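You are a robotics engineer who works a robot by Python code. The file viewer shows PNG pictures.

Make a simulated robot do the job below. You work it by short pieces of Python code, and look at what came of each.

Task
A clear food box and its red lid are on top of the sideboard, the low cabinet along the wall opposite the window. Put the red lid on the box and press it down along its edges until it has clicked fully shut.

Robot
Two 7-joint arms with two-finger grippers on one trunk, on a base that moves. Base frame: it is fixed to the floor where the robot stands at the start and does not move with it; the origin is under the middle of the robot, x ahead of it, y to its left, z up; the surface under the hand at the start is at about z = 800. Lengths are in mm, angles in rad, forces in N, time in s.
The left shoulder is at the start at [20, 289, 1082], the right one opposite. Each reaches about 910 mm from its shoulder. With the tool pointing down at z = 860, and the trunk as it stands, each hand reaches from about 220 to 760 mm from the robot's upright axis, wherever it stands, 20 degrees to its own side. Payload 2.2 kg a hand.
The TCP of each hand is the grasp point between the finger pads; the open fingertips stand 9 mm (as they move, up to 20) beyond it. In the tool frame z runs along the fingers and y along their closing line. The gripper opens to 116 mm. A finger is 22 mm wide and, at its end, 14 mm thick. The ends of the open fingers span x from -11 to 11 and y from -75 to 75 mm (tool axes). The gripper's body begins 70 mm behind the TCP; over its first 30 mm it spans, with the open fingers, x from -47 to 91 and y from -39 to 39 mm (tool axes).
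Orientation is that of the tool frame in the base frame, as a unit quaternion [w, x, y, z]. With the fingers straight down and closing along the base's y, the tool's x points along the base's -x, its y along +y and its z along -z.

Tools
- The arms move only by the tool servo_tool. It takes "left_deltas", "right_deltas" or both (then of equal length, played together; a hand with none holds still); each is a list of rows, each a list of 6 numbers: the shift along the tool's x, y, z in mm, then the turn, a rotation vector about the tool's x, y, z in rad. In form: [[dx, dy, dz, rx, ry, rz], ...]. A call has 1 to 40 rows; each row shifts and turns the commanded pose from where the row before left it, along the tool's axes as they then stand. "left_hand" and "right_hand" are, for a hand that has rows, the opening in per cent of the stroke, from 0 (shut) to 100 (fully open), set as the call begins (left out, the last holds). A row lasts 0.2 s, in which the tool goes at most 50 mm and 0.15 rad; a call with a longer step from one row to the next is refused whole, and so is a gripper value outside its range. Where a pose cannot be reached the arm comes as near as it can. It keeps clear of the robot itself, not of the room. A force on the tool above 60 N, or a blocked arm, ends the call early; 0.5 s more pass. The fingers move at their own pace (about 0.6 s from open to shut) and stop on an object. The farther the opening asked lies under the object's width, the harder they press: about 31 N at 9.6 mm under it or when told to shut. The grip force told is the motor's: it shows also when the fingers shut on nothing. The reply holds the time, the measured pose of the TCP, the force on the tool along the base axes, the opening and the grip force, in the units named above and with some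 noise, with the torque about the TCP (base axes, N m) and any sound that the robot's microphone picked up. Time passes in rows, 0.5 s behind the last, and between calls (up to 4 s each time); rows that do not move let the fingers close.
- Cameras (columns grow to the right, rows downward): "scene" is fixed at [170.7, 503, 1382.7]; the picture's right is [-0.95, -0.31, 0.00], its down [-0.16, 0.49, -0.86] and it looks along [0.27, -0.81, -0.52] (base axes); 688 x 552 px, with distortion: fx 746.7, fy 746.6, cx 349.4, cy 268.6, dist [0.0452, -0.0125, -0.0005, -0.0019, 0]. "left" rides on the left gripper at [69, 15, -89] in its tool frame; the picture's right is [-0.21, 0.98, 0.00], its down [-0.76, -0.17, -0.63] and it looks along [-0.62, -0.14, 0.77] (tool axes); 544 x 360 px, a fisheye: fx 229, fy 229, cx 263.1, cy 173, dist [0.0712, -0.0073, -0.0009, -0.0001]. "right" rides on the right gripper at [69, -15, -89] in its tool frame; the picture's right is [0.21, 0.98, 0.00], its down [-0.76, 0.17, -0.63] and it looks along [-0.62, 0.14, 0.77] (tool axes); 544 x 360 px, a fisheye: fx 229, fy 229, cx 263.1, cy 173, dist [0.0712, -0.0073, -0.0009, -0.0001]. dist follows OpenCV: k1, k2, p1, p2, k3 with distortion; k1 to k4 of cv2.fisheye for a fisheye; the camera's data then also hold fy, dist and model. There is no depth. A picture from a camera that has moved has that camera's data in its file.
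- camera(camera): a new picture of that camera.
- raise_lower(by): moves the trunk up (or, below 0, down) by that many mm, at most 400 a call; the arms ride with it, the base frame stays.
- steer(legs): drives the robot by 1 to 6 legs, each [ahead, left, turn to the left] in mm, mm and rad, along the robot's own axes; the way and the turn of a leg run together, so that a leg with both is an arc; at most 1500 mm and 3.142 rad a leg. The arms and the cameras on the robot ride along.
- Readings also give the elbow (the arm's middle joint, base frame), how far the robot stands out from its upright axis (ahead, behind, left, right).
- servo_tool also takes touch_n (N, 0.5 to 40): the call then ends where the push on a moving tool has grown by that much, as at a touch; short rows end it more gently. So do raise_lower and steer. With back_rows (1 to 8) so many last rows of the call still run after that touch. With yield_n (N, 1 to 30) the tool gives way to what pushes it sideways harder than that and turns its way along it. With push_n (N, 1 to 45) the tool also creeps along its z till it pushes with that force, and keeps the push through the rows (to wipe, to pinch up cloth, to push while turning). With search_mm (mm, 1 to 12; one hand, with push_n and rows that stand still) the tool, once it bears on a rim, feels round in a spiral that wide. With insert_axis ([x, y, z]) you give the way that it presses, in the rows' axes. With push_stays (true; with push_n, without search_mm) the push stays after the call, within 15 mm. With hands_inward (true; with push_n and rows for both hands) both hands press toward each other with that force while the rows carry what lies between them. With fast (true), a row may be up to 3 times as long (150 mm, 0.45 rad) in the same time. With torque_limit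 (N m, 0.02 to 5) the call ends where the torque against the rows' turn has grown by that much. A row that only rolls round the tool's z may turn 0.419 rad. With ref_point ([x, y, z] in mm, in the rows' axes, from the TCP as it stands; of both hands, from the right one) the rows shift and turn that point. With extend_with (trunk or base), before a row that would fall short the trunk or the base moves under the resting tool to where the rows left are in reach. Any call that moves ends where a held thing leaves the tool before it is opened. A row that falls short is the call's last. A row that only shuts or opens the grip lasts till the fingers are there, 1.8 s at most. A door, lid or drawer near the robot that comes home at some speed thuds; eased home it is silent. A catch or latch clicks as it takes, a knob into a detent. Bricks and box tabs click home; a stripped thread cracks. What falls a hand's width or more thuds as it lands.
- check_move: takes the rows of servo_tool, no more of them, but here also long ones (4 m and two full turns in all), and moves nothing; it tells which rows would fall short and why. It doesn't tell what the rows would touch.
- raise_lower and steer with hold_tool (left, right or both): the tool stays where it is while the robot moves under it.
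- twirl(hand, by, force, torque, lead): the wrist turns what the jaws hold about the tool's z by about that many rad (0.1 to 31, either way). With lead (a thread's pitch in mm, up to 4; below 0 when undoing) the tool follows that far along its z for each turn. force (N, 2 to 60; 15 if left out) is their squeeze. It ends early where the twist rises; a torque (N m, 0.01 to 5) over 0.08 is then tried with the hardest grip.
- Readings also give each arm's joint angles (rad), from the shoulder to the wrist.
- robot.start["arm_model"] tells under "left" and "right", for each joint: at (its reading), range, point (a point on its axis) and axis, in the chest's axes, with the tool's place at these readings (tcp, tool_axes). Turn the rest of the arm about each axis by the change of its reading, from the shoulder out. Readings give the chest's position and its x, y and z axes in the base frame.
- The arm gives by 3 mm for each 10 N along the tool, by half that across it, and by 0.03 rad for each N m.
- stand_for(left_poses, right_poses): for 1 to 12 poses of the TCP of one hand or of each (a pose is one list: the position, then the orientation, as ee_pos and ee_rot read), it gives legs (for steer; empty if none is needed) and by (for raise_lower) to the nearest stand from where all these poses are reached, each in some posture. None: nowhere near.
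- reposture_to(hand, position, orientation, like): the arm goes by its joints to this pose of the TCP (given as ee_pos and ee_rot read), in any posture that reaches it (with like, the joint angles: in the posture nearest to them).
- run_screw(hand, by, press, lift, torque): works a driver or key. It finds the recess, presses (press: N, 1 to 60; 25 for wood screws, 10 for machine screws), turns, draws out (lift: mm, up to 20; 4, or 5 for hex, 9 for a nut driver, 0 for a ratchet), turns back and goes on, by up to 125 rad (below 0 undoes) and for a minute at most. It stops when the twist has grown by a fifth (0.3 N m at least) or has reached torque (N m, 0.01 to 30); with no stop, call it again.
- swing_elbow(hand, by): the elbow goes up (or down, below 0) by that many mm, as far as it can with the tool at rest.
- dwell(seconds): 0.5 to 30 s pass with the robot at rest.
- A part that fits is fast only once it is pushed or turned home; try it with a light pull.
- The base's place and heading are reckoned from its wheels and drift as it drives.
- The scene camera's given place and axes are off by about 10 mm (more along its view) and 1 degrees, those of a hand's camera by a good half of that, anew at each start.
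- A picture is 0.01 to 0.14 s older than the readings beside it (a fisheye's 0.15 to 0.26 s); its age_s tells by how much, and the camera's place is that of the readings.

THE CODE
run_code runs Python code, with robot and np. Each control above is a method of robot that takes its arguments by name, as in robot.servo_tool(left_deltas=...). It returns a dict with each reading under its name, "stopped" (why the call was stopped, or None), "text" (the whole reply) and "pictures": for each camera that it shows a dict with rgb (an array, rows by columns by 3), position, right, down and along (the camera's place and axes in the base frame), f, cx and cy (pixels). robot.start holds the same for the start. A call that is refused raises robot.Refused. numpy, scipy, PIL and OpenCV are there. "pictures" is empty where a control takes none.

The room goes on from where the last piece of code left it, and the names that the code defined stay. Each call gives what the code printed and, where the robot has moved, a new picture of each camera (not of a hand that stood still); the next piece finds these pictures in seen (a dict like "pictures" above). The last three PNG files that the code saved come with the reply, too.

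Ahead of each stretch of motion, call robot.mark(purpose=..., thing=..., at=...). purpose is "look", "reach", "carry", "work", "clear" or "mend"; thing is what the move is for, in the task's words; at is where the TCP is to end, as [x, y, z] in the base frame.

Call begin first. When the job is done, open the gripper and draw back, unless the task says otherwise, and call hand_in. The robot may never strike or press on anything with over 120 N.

Request:
begin()

```text
The code runs in /workdir/runs/start0.
time: 0.0
left_ee_pos: [457.7, 122.8, 1068.8]
left_ee_rot: [-0.002, -0.001, 1.0, 0.001]
left_ft_force: [0.6, 1.0, 0.6]
left_moment: [0.02, -0.03, 0.01]
left_finger_gap: 114.4
left_gripper_force: 0.1
left_joint angles: [2.793, -0.068, 0.394, 1.723, -0.084, -1.072, 0.433]
left_elbow: [173.9, 253.3, 1411.0]
right_ee_pos: [400.0, -255.7, 1058.5]
right_ee_rot: [-0.001, 0.0, 1.0, 0.0]
right_ft_force: [-0.3, 0.5, -0.1]
right_moment: [-0.02, 0.0, 0.0]
right_finger_gap: 114.4
right_gripper_force: 0.1
right_joint angles: [2.967, 0.164, 0.213, 2.04, -0.236, -0.974, 0.319]
right_elbow: [112.1, -340.8, 1431.4]
trunk travel left (down, up): [-225.0, 265.0]
robot x, y, heading: [1.2, -5.2, 0.001]
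stands out: [512.0, 274.0, 349.0, 405.0]
chest position: [3.6, -2.0, 1079.7]
chest axes: [[1.0, 0.0, -0.0031], [0.0, 1.0, 0.0009], [0.0031, -0.0009, 1.0]]
at 0 s; pictures: scene, right, left
```

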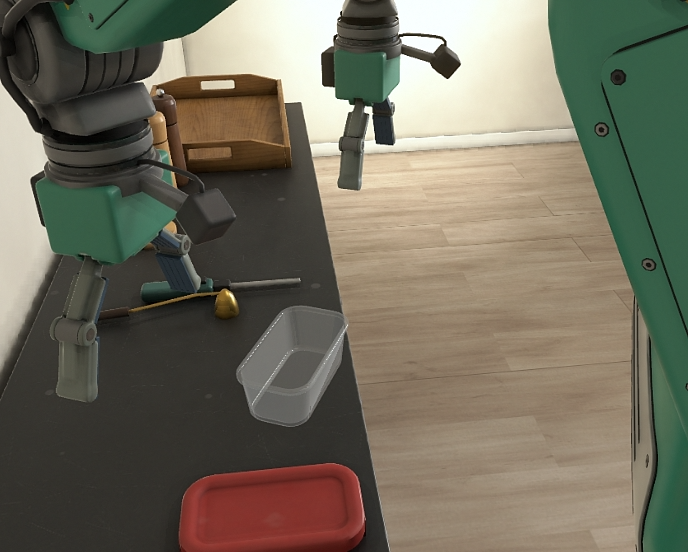

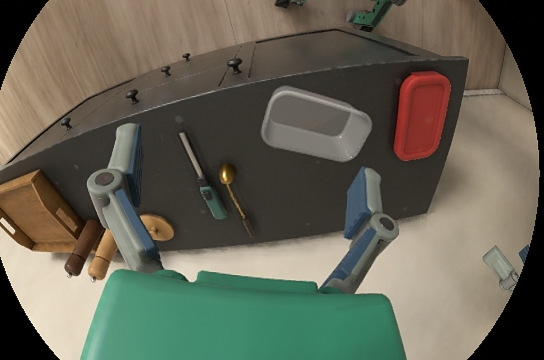

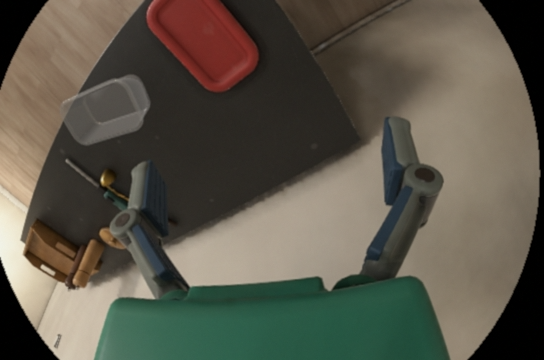

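```python
import numpy as np, cv2, os
from PIL import Image
S=robot.start
print(S.keys())
for k,p in S['pictures'].items():
    print(k,{a:(b if a!='rgb' else b.shape) for a,b in p.items()})
print(S['arm_model'])
def save(rgb,name,scale=2,box=None):
    im=Image.fromarray(np.asarray(rgb).astype(np.uint8))
    if box: im=im.crop(box)
    im=im.resize((int(im.width*scale),int(im.height*scale)),Image.BICUBIC)
    im.save(name)
P0=S['pictures']
save(P0['scene']['rgb'],'a.png',4,(150,280,420,552))
save(P0['right']['rgb'],'b.png',5,(240,40,490,200))
save(P0['left']['rgb'],'c.png',5,(40,0,290,160))
print(os.getcwd())
```

```text
dict_keys(['stopped', 'text', 'time', 'left_ee_pos', 'left_ee_rot', 'left_ft_force', 'left_moment', 'left_finger_gap', 'left_gripper_force', 'left_joint angles', 'left_elbow', 'right_ee_pos', 'right_ee_rot', 'right_ft_force', 'right_moment', 'right_finger_gap', 'right_gripper_force', 'right_joint angles', 'right_elbow', 'trunk travel left (down, up)', 'robot x, y, heading', 'stands out', 'chest position', 'chest axes', 'pictures', 'arm_model'])
scene {'position': array([ 170.7,  503. , 1382.7]), 'right': array([-0.95  , -0.3122,  0.    ]), 'down': array([-0.1618,  0.4925, -0.8552]), 'along': array([ 0.267 , -0.8124, -0.5184]), 'f': 746.7, 'cx': 349.4, 'cy': 268.6, 'fy': 746.6, 'dist': array([ 0.0452, -0.0125, -0.0005, -0.0019,  0.    ]), 'model': 'radial', 'age_s': 0.027, 'rgb': (552, 688, 3)}
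right {'position': array([ 330. , -270.5, 1147.8]), 'right': array([-0.2137,  0.9769,  0.0017]), 'down': array([0.7571, 0.1645, 0.6323]), 'along': array([ 0.6173,  0.1364, -0.7748]), 'f': 229.0, 'cx': 263.1, 'cy': 173.0, 'fy': 229.0, 'dist': array([ 0.0712, -0.0073, -0.0009, -0.0001]), 'model': 'fisheye', 'age_s': 0.201, 'rgb': (360, 544, 3)}
left {'position': array([ 388.9,  137.3, 1159. ]), 'right': array([0.215 , 0.9766, 0.001 ]), 'down': array([ 0.7574, -0.1675,  0.6312]), 'along': array([ 0.6166, -0.1349, -0.7757]), 'f': 229.0, 'cx': 263.1, 'cy': 173.0, 'fy': 229.0, 'dist': array([ 0.0712, -0.0073, -0.0009, -0.0001]), 'model': 'fisheye', 'age_s': 0.233, 'rgb': (360, 544, 3)}
{'left': {'at': [2.79288, -0.06842, 0.39427, 1.72194, -0.0829, -1.07128, 0.43337], 'range': [[-1.15192, 2.96706], [-0.40143, 2.56563], [-2.56563, 2.56563], [0.03491, 2.51327], [-2.86234, 2.86234], [-2.00713, 2.00713], [-3.00197, 3.00197]], 'point': [[16.6, 216.6, 0.9], [16.6, 289.6, 0.8], [53.5, 282.2, 103.3], [166.5, 253.0, 332.0], [266.9, 209.4, 308.4], [449.5, 125.1, 200.0], [449.8, 125.1, 145.0]], 'axis': [[0.0, -1.0, 0.0009], [-0.9409, 0.0003, 0.3387], [-0.338, 0.0675, -0.9387], [0.3828, 0.9211, -0.0715], [-0.7991, 0.369, 0.4746], [-0.4199, -0.9076, -0.0014], [-0.0052, 0.0008, 1.0]], 'slides': [False, False, False, False, False, False, False], 'tcp': [450.6, 124.9, -7.6], 'tool_axes': [[-1.0, 0.0, -0.0052], [0.0, 1.0, -0.0008], [0.0052, -0.0008, -1.0]]}, 'right': {'at': [2.96741, 0.16319, 0.2138, 2.04029, -0.23597, -0.97407, 0.31992], 'range': [[-1.15192, 2.96706], [-0.40143, 2.56563], [-2.56563, 2.56563], [0.03491, 2.51327], [-2.86234, 2.86234], [-2.00713, 2.00713], [-3.00197, 3.00197]], 'point': [[16.6, -214.7, 1.3], [16.6, -287.6, 1.3], [35.0, -305.3, 107.5], [108.0, -339.9, 351.2], [211.1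, -313.5, 316.4], [391.2, -254.2, 188.9], [391.5, -254.2, 133.9]], 'axis': [[0.0, -1.0, 0.0009], [0.9854, -0.0002, -0.1701], [0.1679, -0.1616, 0.9725], [-0.1821, 0.9644, 0.1917], [0.7881, 0.2597, -0.5581], [0.3145, -0.9492, 0.0024], [0.0052, -0.0008, -1.0]], 'slides': [False, False, False, False, False, False, False], 'tcp': [392.3, -254.3, -18.7], 'tool_axes': [[-1.0, 0.0, -0.0052], [0.0001, 1.0, -0.0008], [0.0052, -0.0008, -1.0]]}}
/workdir/runs/start0
at 0 s; pictures: a.png, b.png, c.png
```

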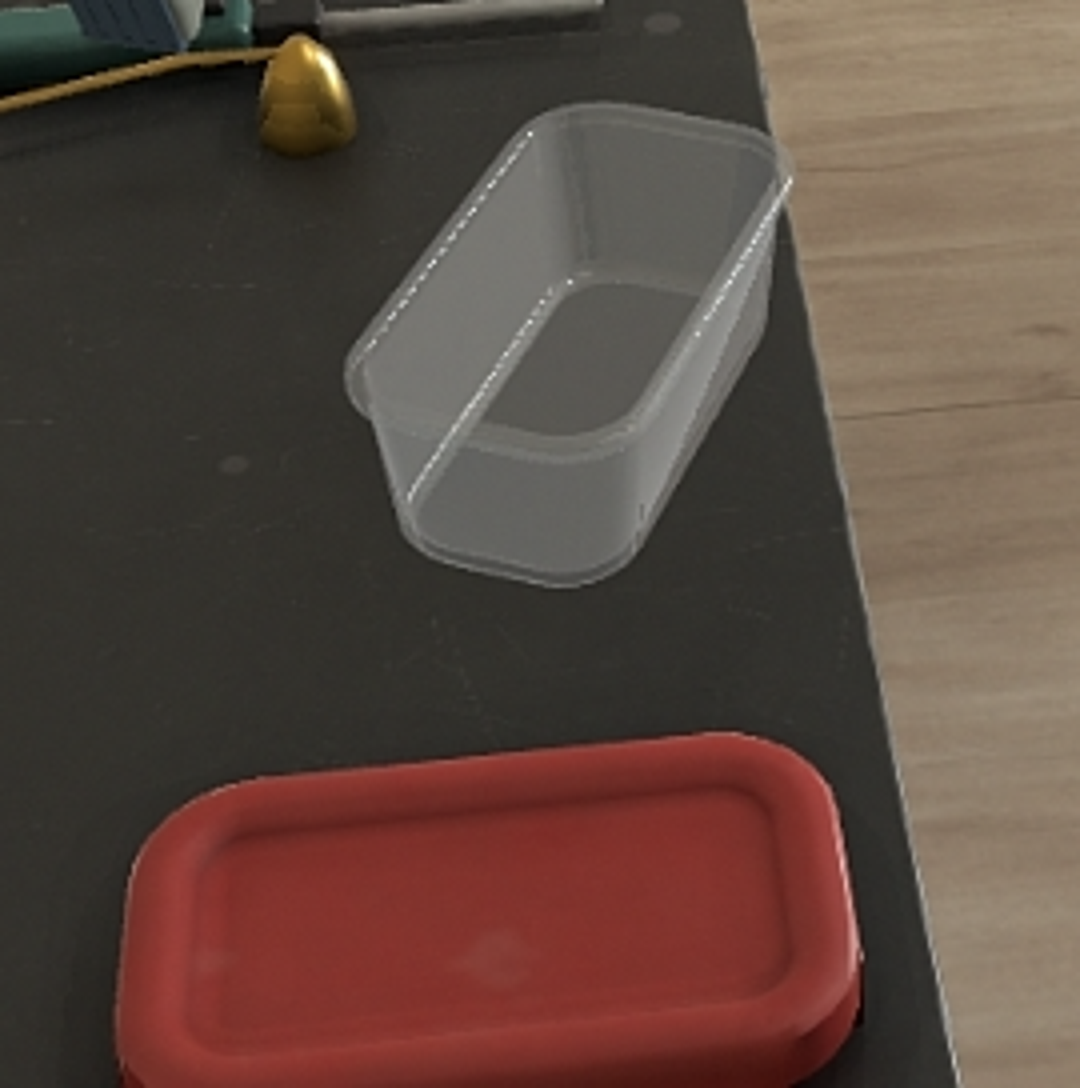

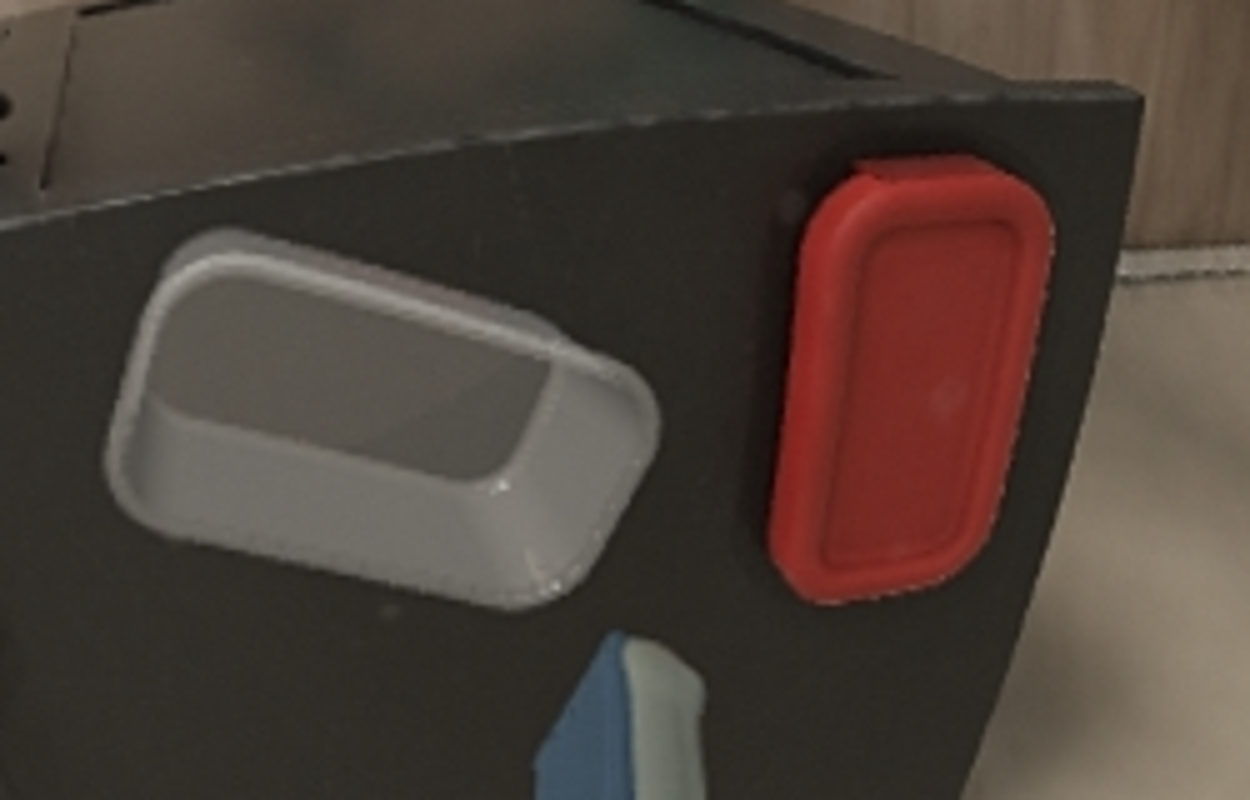

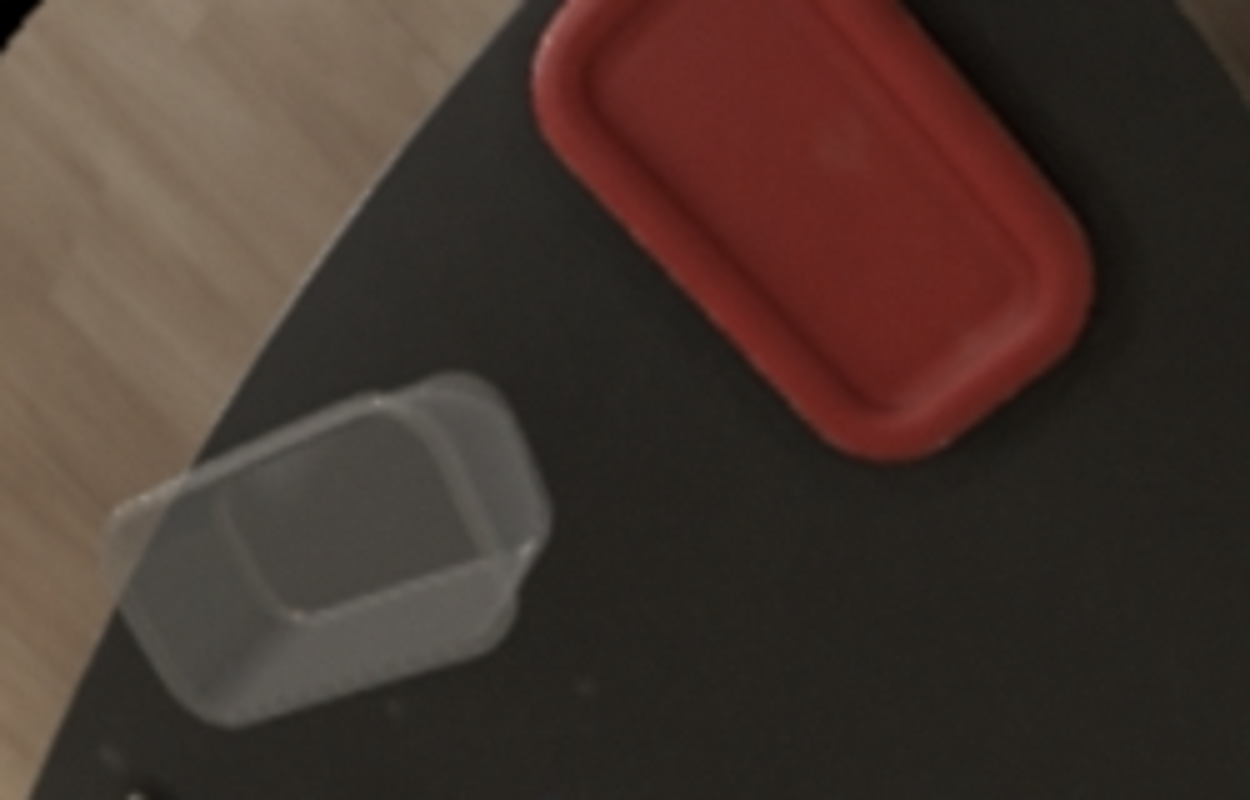

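```python
from scipy.spatial.transform import Rotation as Rot
from scipy.optimize import least_squares
def Kof(p): return np.array([[p['f'],0,p['cx']],[0,p.get('fy',p['f']),p['cy']],[0,0,1.]])
def Rof(p):
    M=np.array([p['right'],p['down'],p['along']],float)
    u,s,vt=np.linalg.svd(M); return u@vt
def rays(p,uv):
    uv=np.asarray(uv,float).reshape(-1,1,2)
    if p['model']=='fisheye': n=cv2.fisheye.undistortPoints(uv,Kof(p),np.array(p['dist'],float))
    else: n=cv2.undistortPoints(uv,Kof(p),np.array(p['dist'],float))
    n=n.reshape(-1,2); d=np.c_[n,np.ones(len(n))]@Rof(p)
    return d/np.linalg.norm(d,axis=1)[:,None]
def proj(p,X):
    X=np.asarray(X,float).reshape(-1,3)
    c=(X-p['position'])@Rof(p).T
    if p['model']=='fisheye':
        r=np.hypot(c[:,0],c[:,1]); th=np.arctan2(r,c[:,2]); k=p['dist']
        td=th*(1+k[0]*th**2+k[1]*th**4+k[2]*th**6+k[3]*th**8)
        s=td/np.maximum(r,1e-9)
        return np.c_[p['f']*c[:,0]*s+p['cx'],p['fy']*c[:,1]*s+p['cy']]
    return cv2.projectPoints(c.reshape(-1,1,3),np.zeros(3),np.zeros(3),Kof(p),np.array(p['dist'],float))[0].reshape(-1,2)
def onz(p,uv,z):
    d=rays(p,uv); t=(z-p['position'][2])/d[:,2]
    return p['position']+d*t[:,None]
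def tri(lst):
    A=np.zeros((3,3));b=np.zeros(3)
    for p,uv in lst:
        d=rays(p,[uv])[0]; M=np.eye(3)-np.outer(d,d); A+=M; b+=M@p['position']
    X=np.linalg.solve(A,b)
    return X,[np.round(proj(p,X)[0]-uv,1) for p,uv in lst]
sc,rc,lc=P0['scene'],P0['right'],P0['left']
# stain by the box
print(tri([(sc,(150+233/4,280+465/4)),(rc,(240+390/5,40+610/5)),(lc,(40+395/5,708/5))]))
# mark on lid
print(tri([(sc,(150+497/4,280+958/4)),(rc,(240+947/5,40+397/5)),(lc,(40+843/5,148/5))]))
def ortho(p,z,x0,x1,y0,y1,s=3):
    # rows: x descending ; cols: y descending
    xs=np.arange(x1,x0,-1/s); ys=np.arange(y1,y0,-1/s)
    XX,YY=np.meshgrid(xs,ys,indexing='ij')
    uv=proj(p,np.c_[XX.ravel(),YY.ravel(),np.full(XX.size,z)]).reshape(*XX.shape,2).astype(np.float32)
    im=cv2.remap(np.ascontiguousarray(p['rgb']),uv[...,0],uv[...,1],cv2.INTER_CUBIC)
    return im
def grid(im,x0,x1,y0,y1,s,step=50):
    im=im.copy()
    for x in range(int(np.ceil(x0/step)*step),int(x1),step):
        r=int((x1-x)*s); cv2.line(im,(0,r),(im.shape[1],r),(0,255,0),1); cv2.putText(im,str(x),(2,r-2),0,0.45,(255,255,0),1)
    for y in range(int(np.ceil(y0/step)*step),int(y1),step):
        c=int((y1-y)*s); cv2.line(im,(c,0),(c,im.shape[0]),(0,255,0),1); cv2.putText(im,str(y),(c+2,12),0,0.45,(255,255,0),1)
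    return im
B=(180,620,-420,160)
for n,p in zip('abc',(sc,rc,lc)):
    Image.fromarray(grid(ortho(p,800,*B,2),*B,2)).save(n+'.png')
```

```text
(array([ 532.77877542, -122.84157476,  820.19350114]), [array([ 17.1, -32.3]), array([ 1.7, -5.5]), array([22.5, -2. ])])
(array([398.22797578,  59.19599326, 808.80666168]), [array([-6. , -5.2]), array([ 1.6, -5.7]), array([2. , 2.2])])
at 0 s; pictures: a.png, b.png, c.png
```

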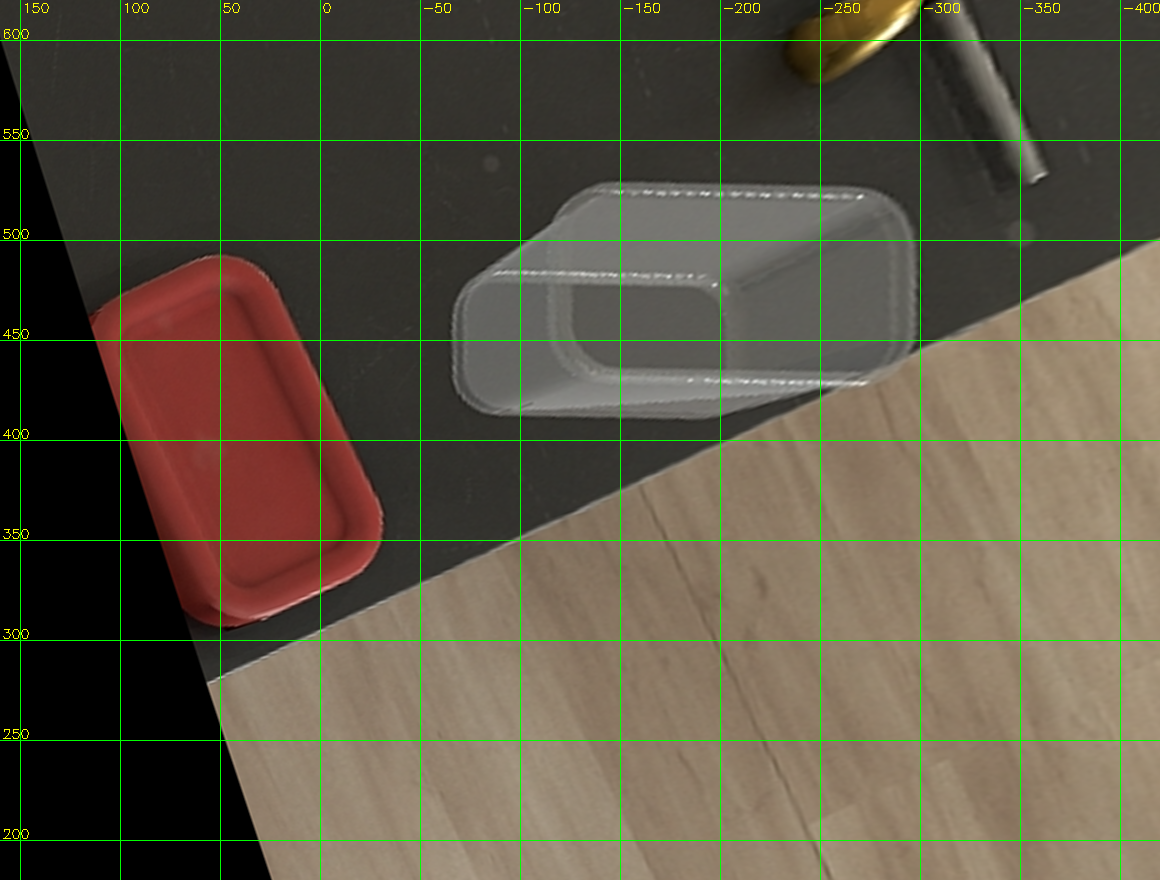

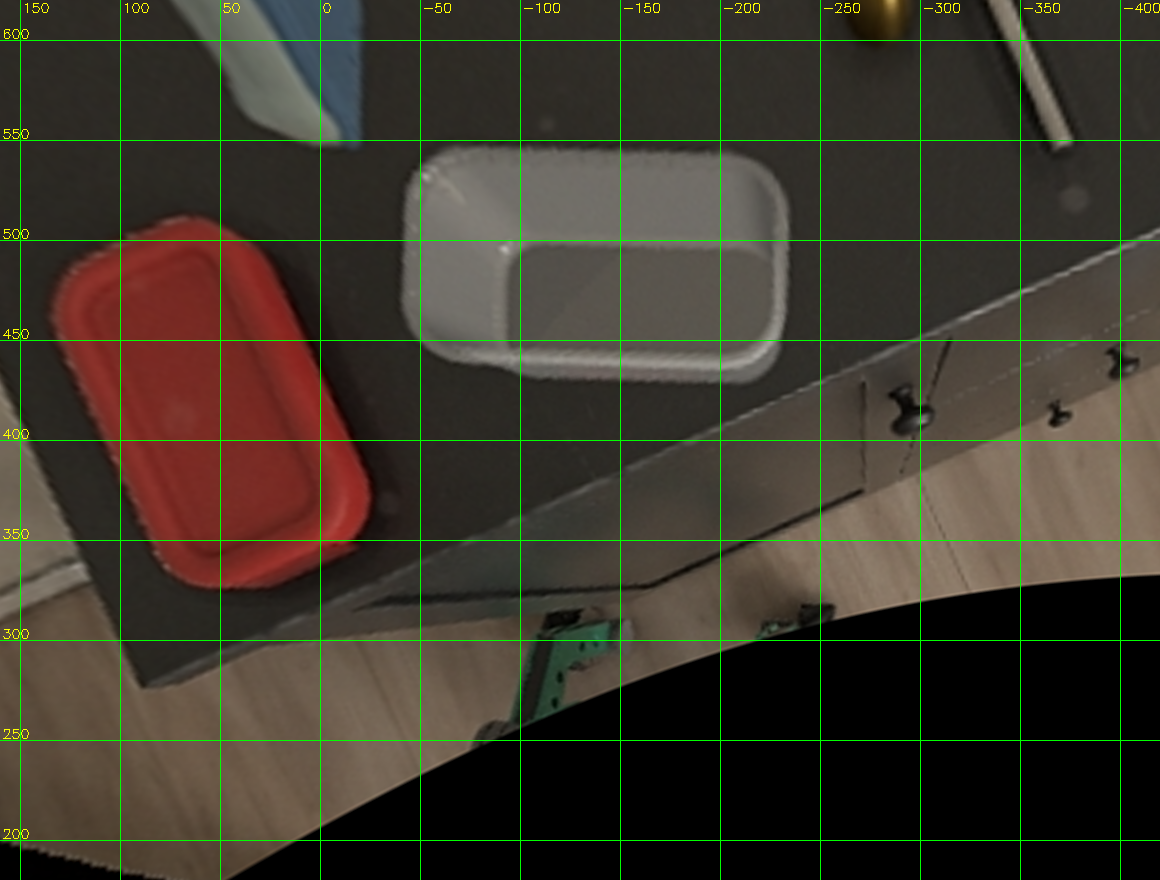

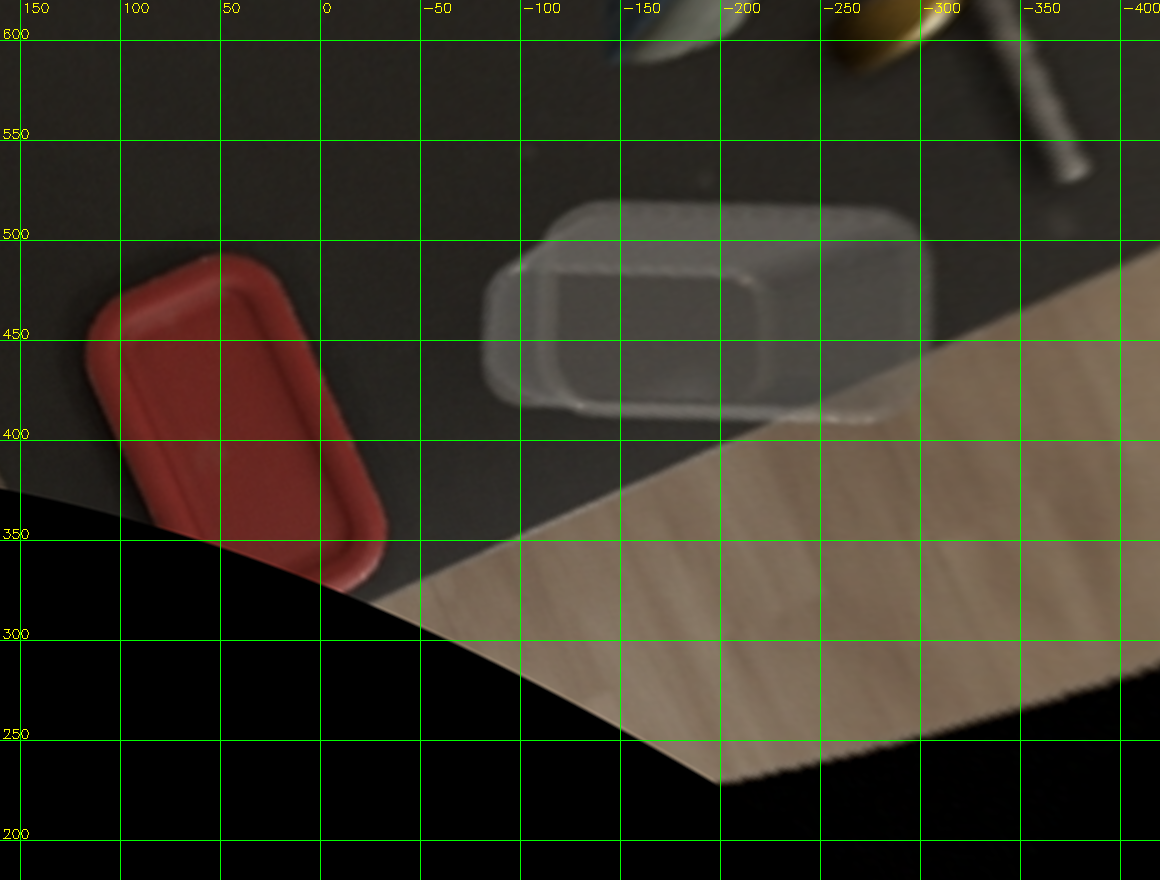

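```python
def avg(cam,n=6):
    ps=[robot.camera(camera=cam)['pictures'][cam] for _ in range(n)]
    p=dict(ps[-1]); p['rgb']=np.clip(np.mean([q['rgb'].astype(float) for q in ps],0)+.5,0,255).astype(np.uint8)
    for k in ('position','right','down','along'): p[k]=np.mean([q[k] for q in ps],0)
    return p
sc0,rc0,lc0=avg('scene'),avg('right'),avg('left')
def gam(im,g=0.6): return (255*(im/255.)**g).astype(np.uint8)
save(gam(sc0['rgb']),'a.png',6,(170,445,385,552))
save(gam(rc0['rgb']),'b.png',10,(380,55,470,170))
save(gam(lc0['rgb']),'c.png',9,(135,0,270,105))
print(sc0['position'],rc0['position'],lc0['position'])
```

```text
[ 170.7  503.  1382.7] [ 330.  -270.5 1147.8] [ 388.9  137.3 1159. ]
at 0 s; pictures: a.png, b.png, c.png
```

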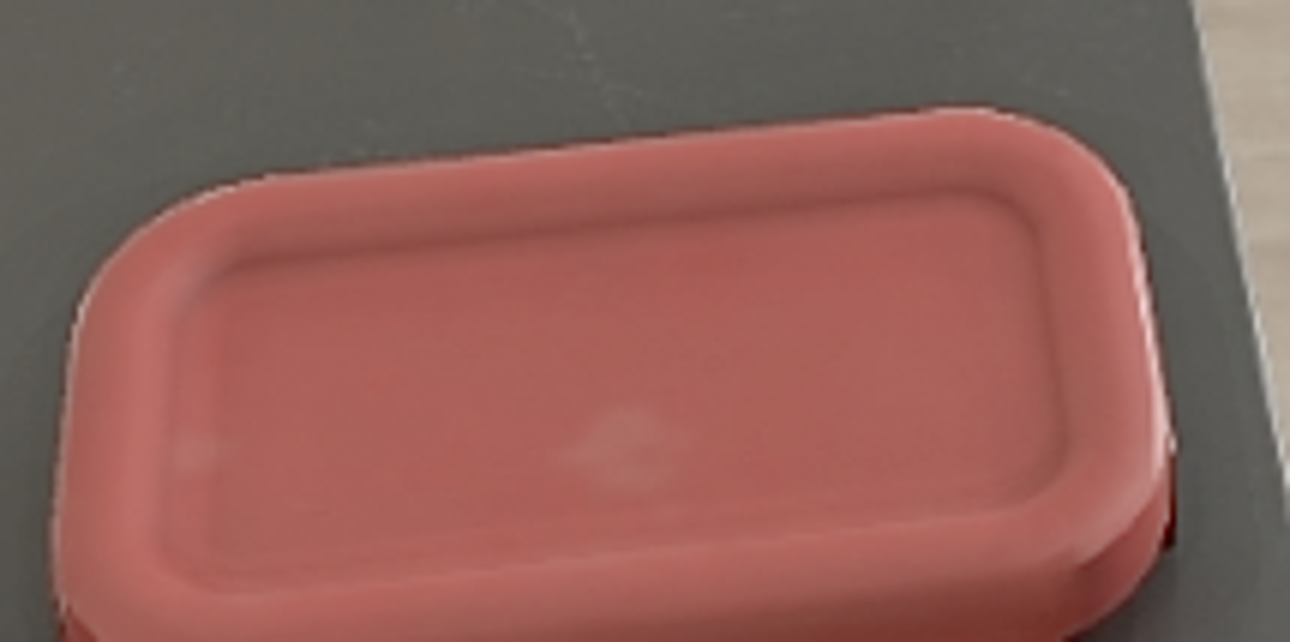

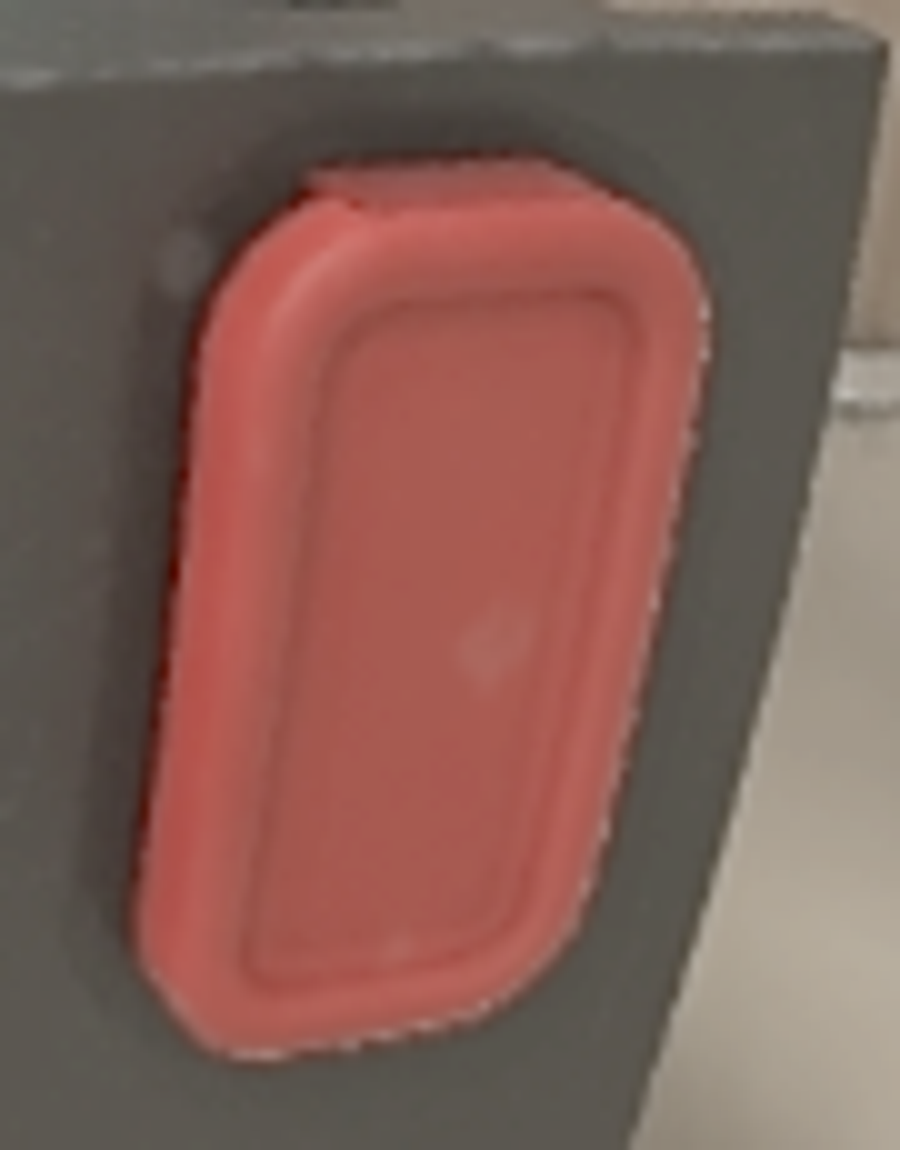

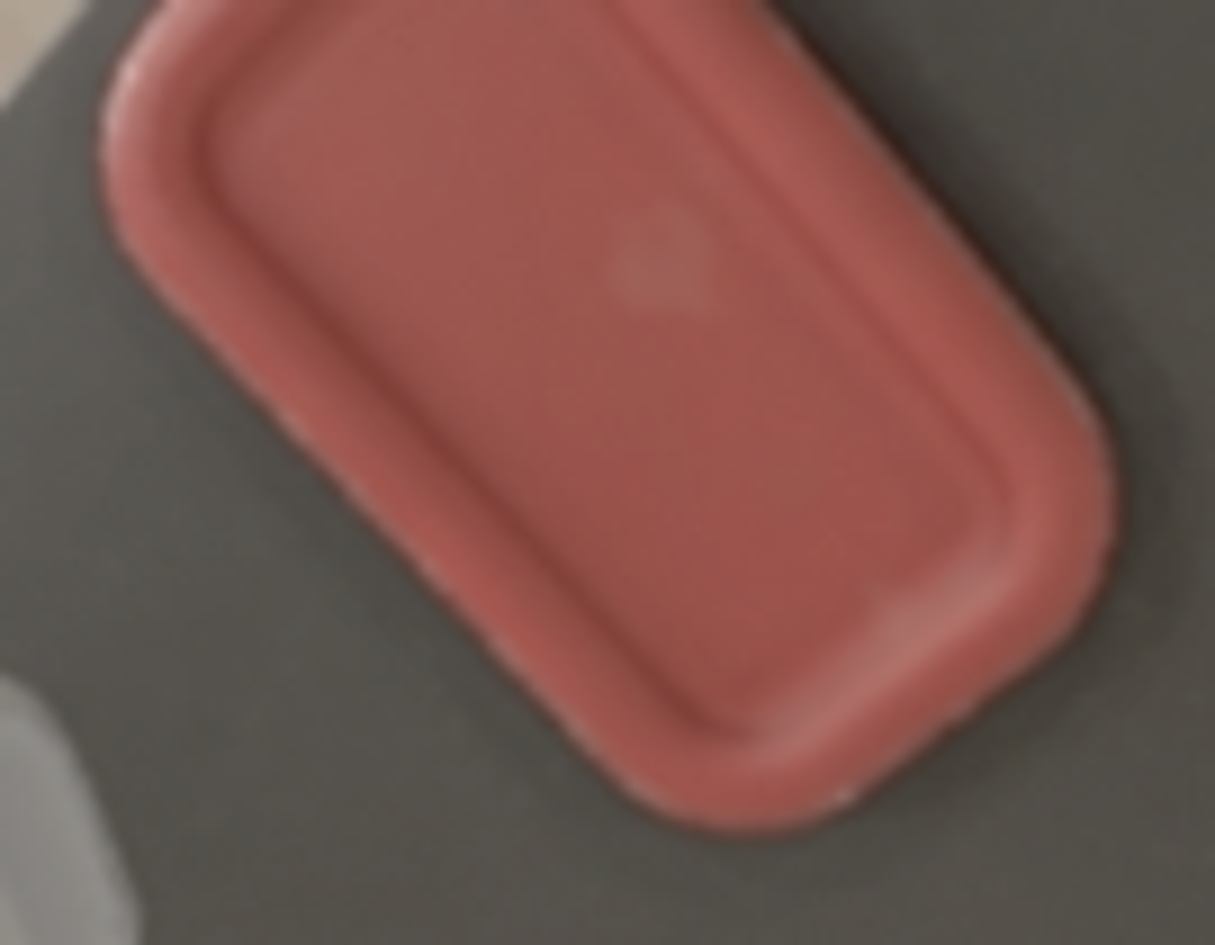

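```python
def q2R(q): return Rot.from_quat([q[1],q[2],q[3],q[0]]).as_matrix()
def R2q(R):
    q=Rot.from_matrix(R).as_quat(); return [q[3],q[0],q[1],q[2]]
R0=np.diag([-1.,1,-1])
def Rdown(yaw_deg): return Rot.from_euler('z',yaw_deg,degrees=True).as_matrix()@R0
last=dict(S)
def pose(h='right',r=None):
    r=r or last
    return np.array(r[h+'_ee_pos'],float),q2R(r[h+'_ee_rot'])
def rows_from(p,R,poses):
    out=[]
    for p2,R2 in poses:
        d=R.T@(np.array(p2,float)-p); w=Rot.from_matrix(R.T@R2).as_rotvec()
        out.append([float(v) for v in np.r_[d,w]]); p,R=np.array(p2,float),R2
    return out
def show(r):
    global last
    last=r; print(r['text'])
p,R=pose()
way=[((402,-200,1010),Rdown(3)),((405,-140,970),Rdown(8)),((405,-50,925),Rdown(16)),((405,50,880),Rdown(24)),((405,50,812),Rdown(24)),((405,50,900),Rdown(24)),((430,-50,915),Rdown(57)),((460,-155,900),Rdown(90)),((460,-155,860),Rdown(90))]
print(robot.check_move(right_deltas=rows_from(p,R,way))['text'])
p,R=pose('left')
way=[((405,50,880),Rdown(24)),((405,50,812),Rdown(24)),((405,50,900),Rdown(24)),((430,-50,915),Rdown(57)),((460,-155,900),Rdown(90)),((460,-155,860),Rdown(90))]
print(robot.check_move(left_deltas=rows_from(p,R,way))['text'])
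```

```text
right hand would fall short: row 5, 6 (row 5: the arm would meet the other arm; short by 68.0 mm and 0.0 rad; another posture of the arm reaches the last pose; with extend_with the robot looks for a place from which the rows are in reach)
every row is in reach
at 0 s; pictures: scene
```

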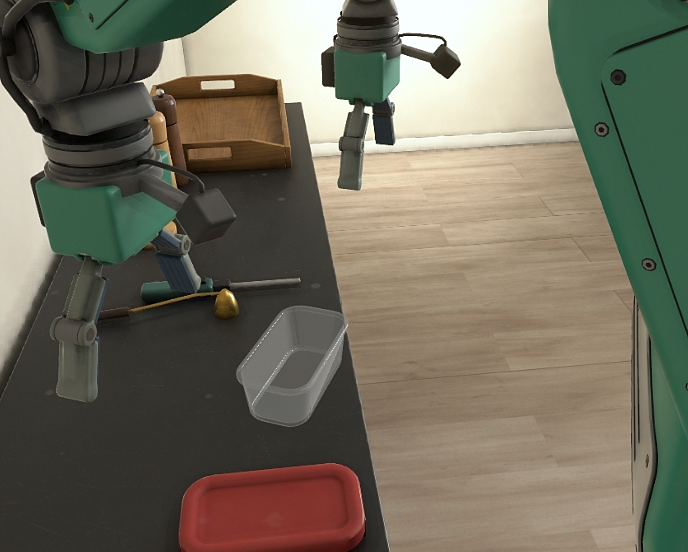

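```python
p,R=pose(); pl,Rl=pose('left')
way=[((402,-200,1010),Rdown(3)),((405,-140,970),Rdown(8)),((405,-50,925),Rdown(16)),((405,50,880),Rdown(24)),((405,50,812),Rdown(24)),((405,50,900),Rdown(24)),((430,-50,915),Rdown(57)),((460,-155,900),Rdown(90)),((460,-155,860),Rdown(90)),((460,-90,860),Rdown(90)),((460,-225,860),Rdown(90))]
for d in (60,80,100,120):
    lw=[(pl+[0,d,0],Rl)]*len(way)
    print(d,robot.check_move(right_deltas=rows_from(p,R,way),left_deltas=rows_from(pl,Rl,lw))['text'])
```

```text
60 every row is in reach
80 every row is in reach
100 every row is in reach
120 every row is in reach
at 0 s; pictures: scene
```

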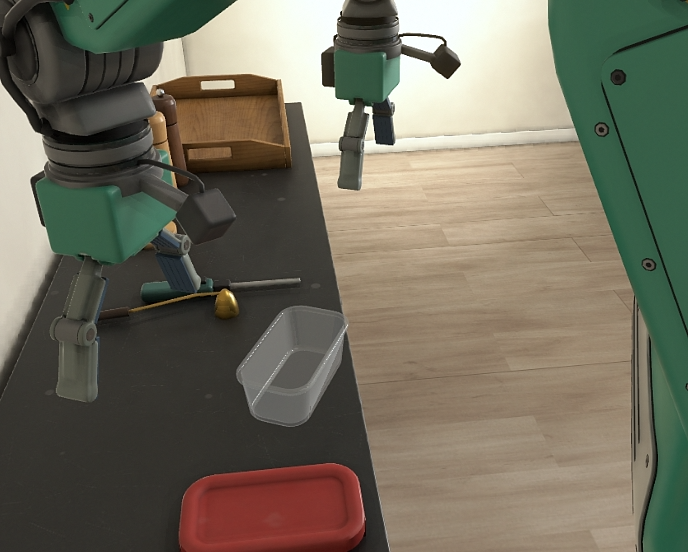

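```python
from scipy.spatial.transform import Slerp
def line(p,R,p2,R2,n,ease=True):
    sl=Slerp([0,1],Rot.from_matrix([R,R2])); out=[]
    for i in range(1,n+1):
        t=i/n
        if ease: t=0.5*t+0.5*(3*t*t-2*t**3)
        out.append((np.array(p)+(np.array(p2,float)-p)*t,sl(t).as_matrix()))
    return out
p,R=pose(); pl,Rl=pose('left')
robot.mark(purpose='reach',thing='red lid',at=[405,50,815])
n=5
r=robot.servo_tool(right_deltas=rows_from(p,R,line(p,R,(408,-135,965),Rdown(8),n)),left_deltas=rows_from(pl,Rl,line(pl,Rl,pl+[0,80,0],Rl,n)))
show(r)
V=[dict(r=rc0,s=sc0,l=lc0,pose=(np.array(S['right_ee_pos']),q2R(S['right_ee_rot'])))]
def snap(n=6):
    V.append(dict(r=avg('right',n),s=avg('scene',n),l=avg('left',n),pose=pose()))
    return V[-1]
v=snap()
save(gam(v['r']['rgb'],.7),'a.png',2.5)
print(v['r']['position'])
```

```text
time: 2.2
left_ee_pos: [455.7, 204.8, 1072.8]
left_ee_rot: [-0.002, -0.001, 1.0, 0.0]
left_ft_force: [0.0, 0.1, -0.4]
left_moment: [-0.01, -0.02, -0.02]
left_finger_gap: 114.4
left_gripper_force: 0.1
left_joint angles: [2.834, 0.056, 0.283, 1.803, -0.157, -1.061, 0.332]
left_elbow: [159.5, 298.6, 1417.9]
right_ee_pos: [406.5, -136.6, 968.2]
right_ee_rot: [0.003, -0.069, 0.998, 0.001]
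right_ft_force: [-0.3, -0.1, 1.0]
right_moment: [0.03, 0.02, -0.02]
right_finger_gap: 114.4
right_gripper_force: 0.0
right_joint angles: [2.751, -0.051, 0.417, 2.032, -0.173, -0.733, 0.394]
right_elbow: [182.7, -256.7, 1407.3]
left joints allow a turn about the tool's z of: [4.014, -1.745]
right joints allow a turn about the tool's z of: [1.396, -4.189]
trunk travel left (down, up): [-225.0, 265.0]
robot x, y, heading: [1.2, -5.2, 0.001]
stands out: [508.0, 274.0, 360.0, 349.0]
chest position: [3.1, 0.5, 1081.5]
chest axes: [[1.0, 0.0, -0.0031], [0.0, 1.0, -0.0003], [0.0031, 0.0003, 1.0]]
[ 339.7 -160.5 1057.4]
at 2 s; pictures: scene, right, left, a.png
```

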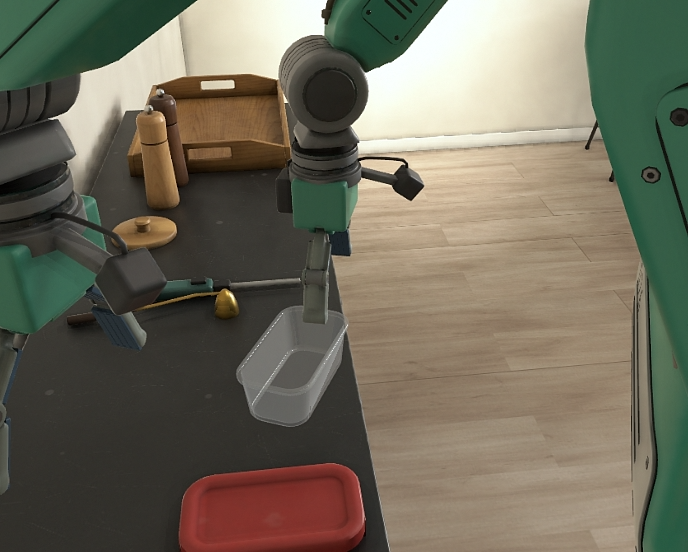

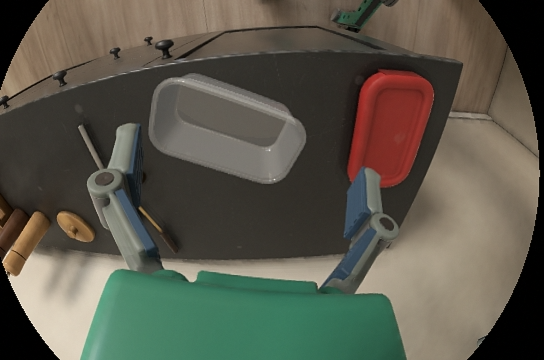

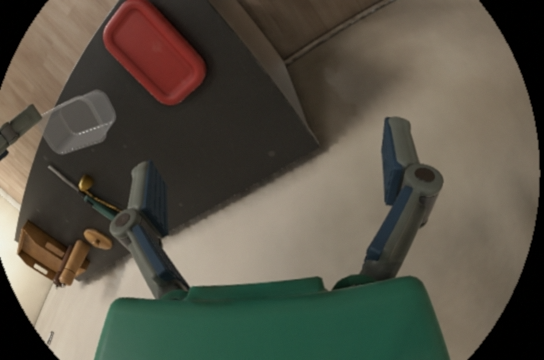

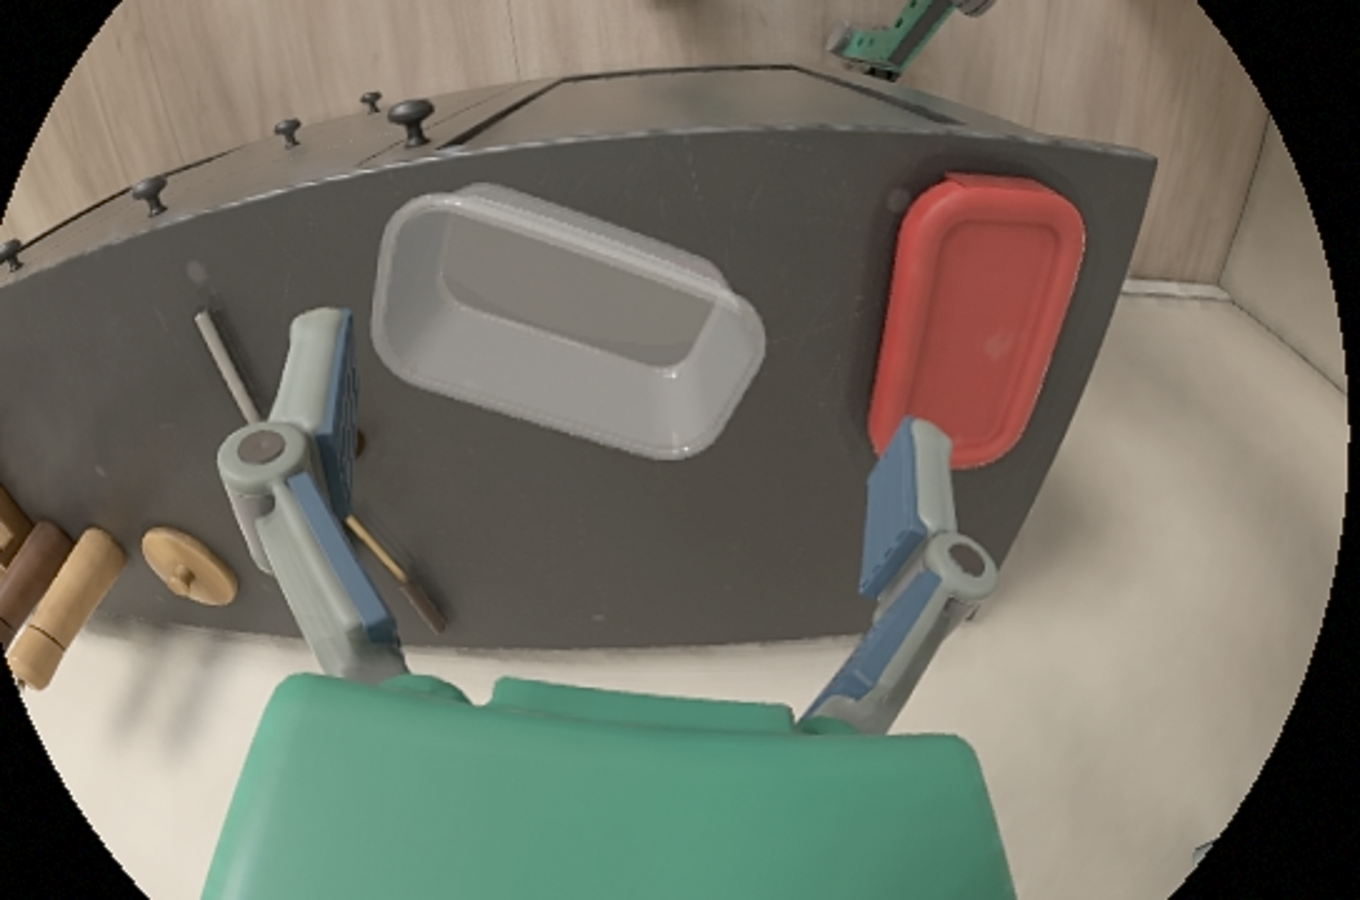

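```python
save(gam(V[1]['r']['rgb'],.7),'a.png',8,(140,60,315,195))
save(gam(V[1]['r']['rgb'],.6),'b.png',9,(335,55,450,195))
save(gam(V[1]['l']['rgb'],.6),'c.png',9,(90,0,220,115))
r=robot.camera(camera='right'); print(r['text'])
```

```text
taken
at 2 s; pictures: a.png, b.png, c.png
```

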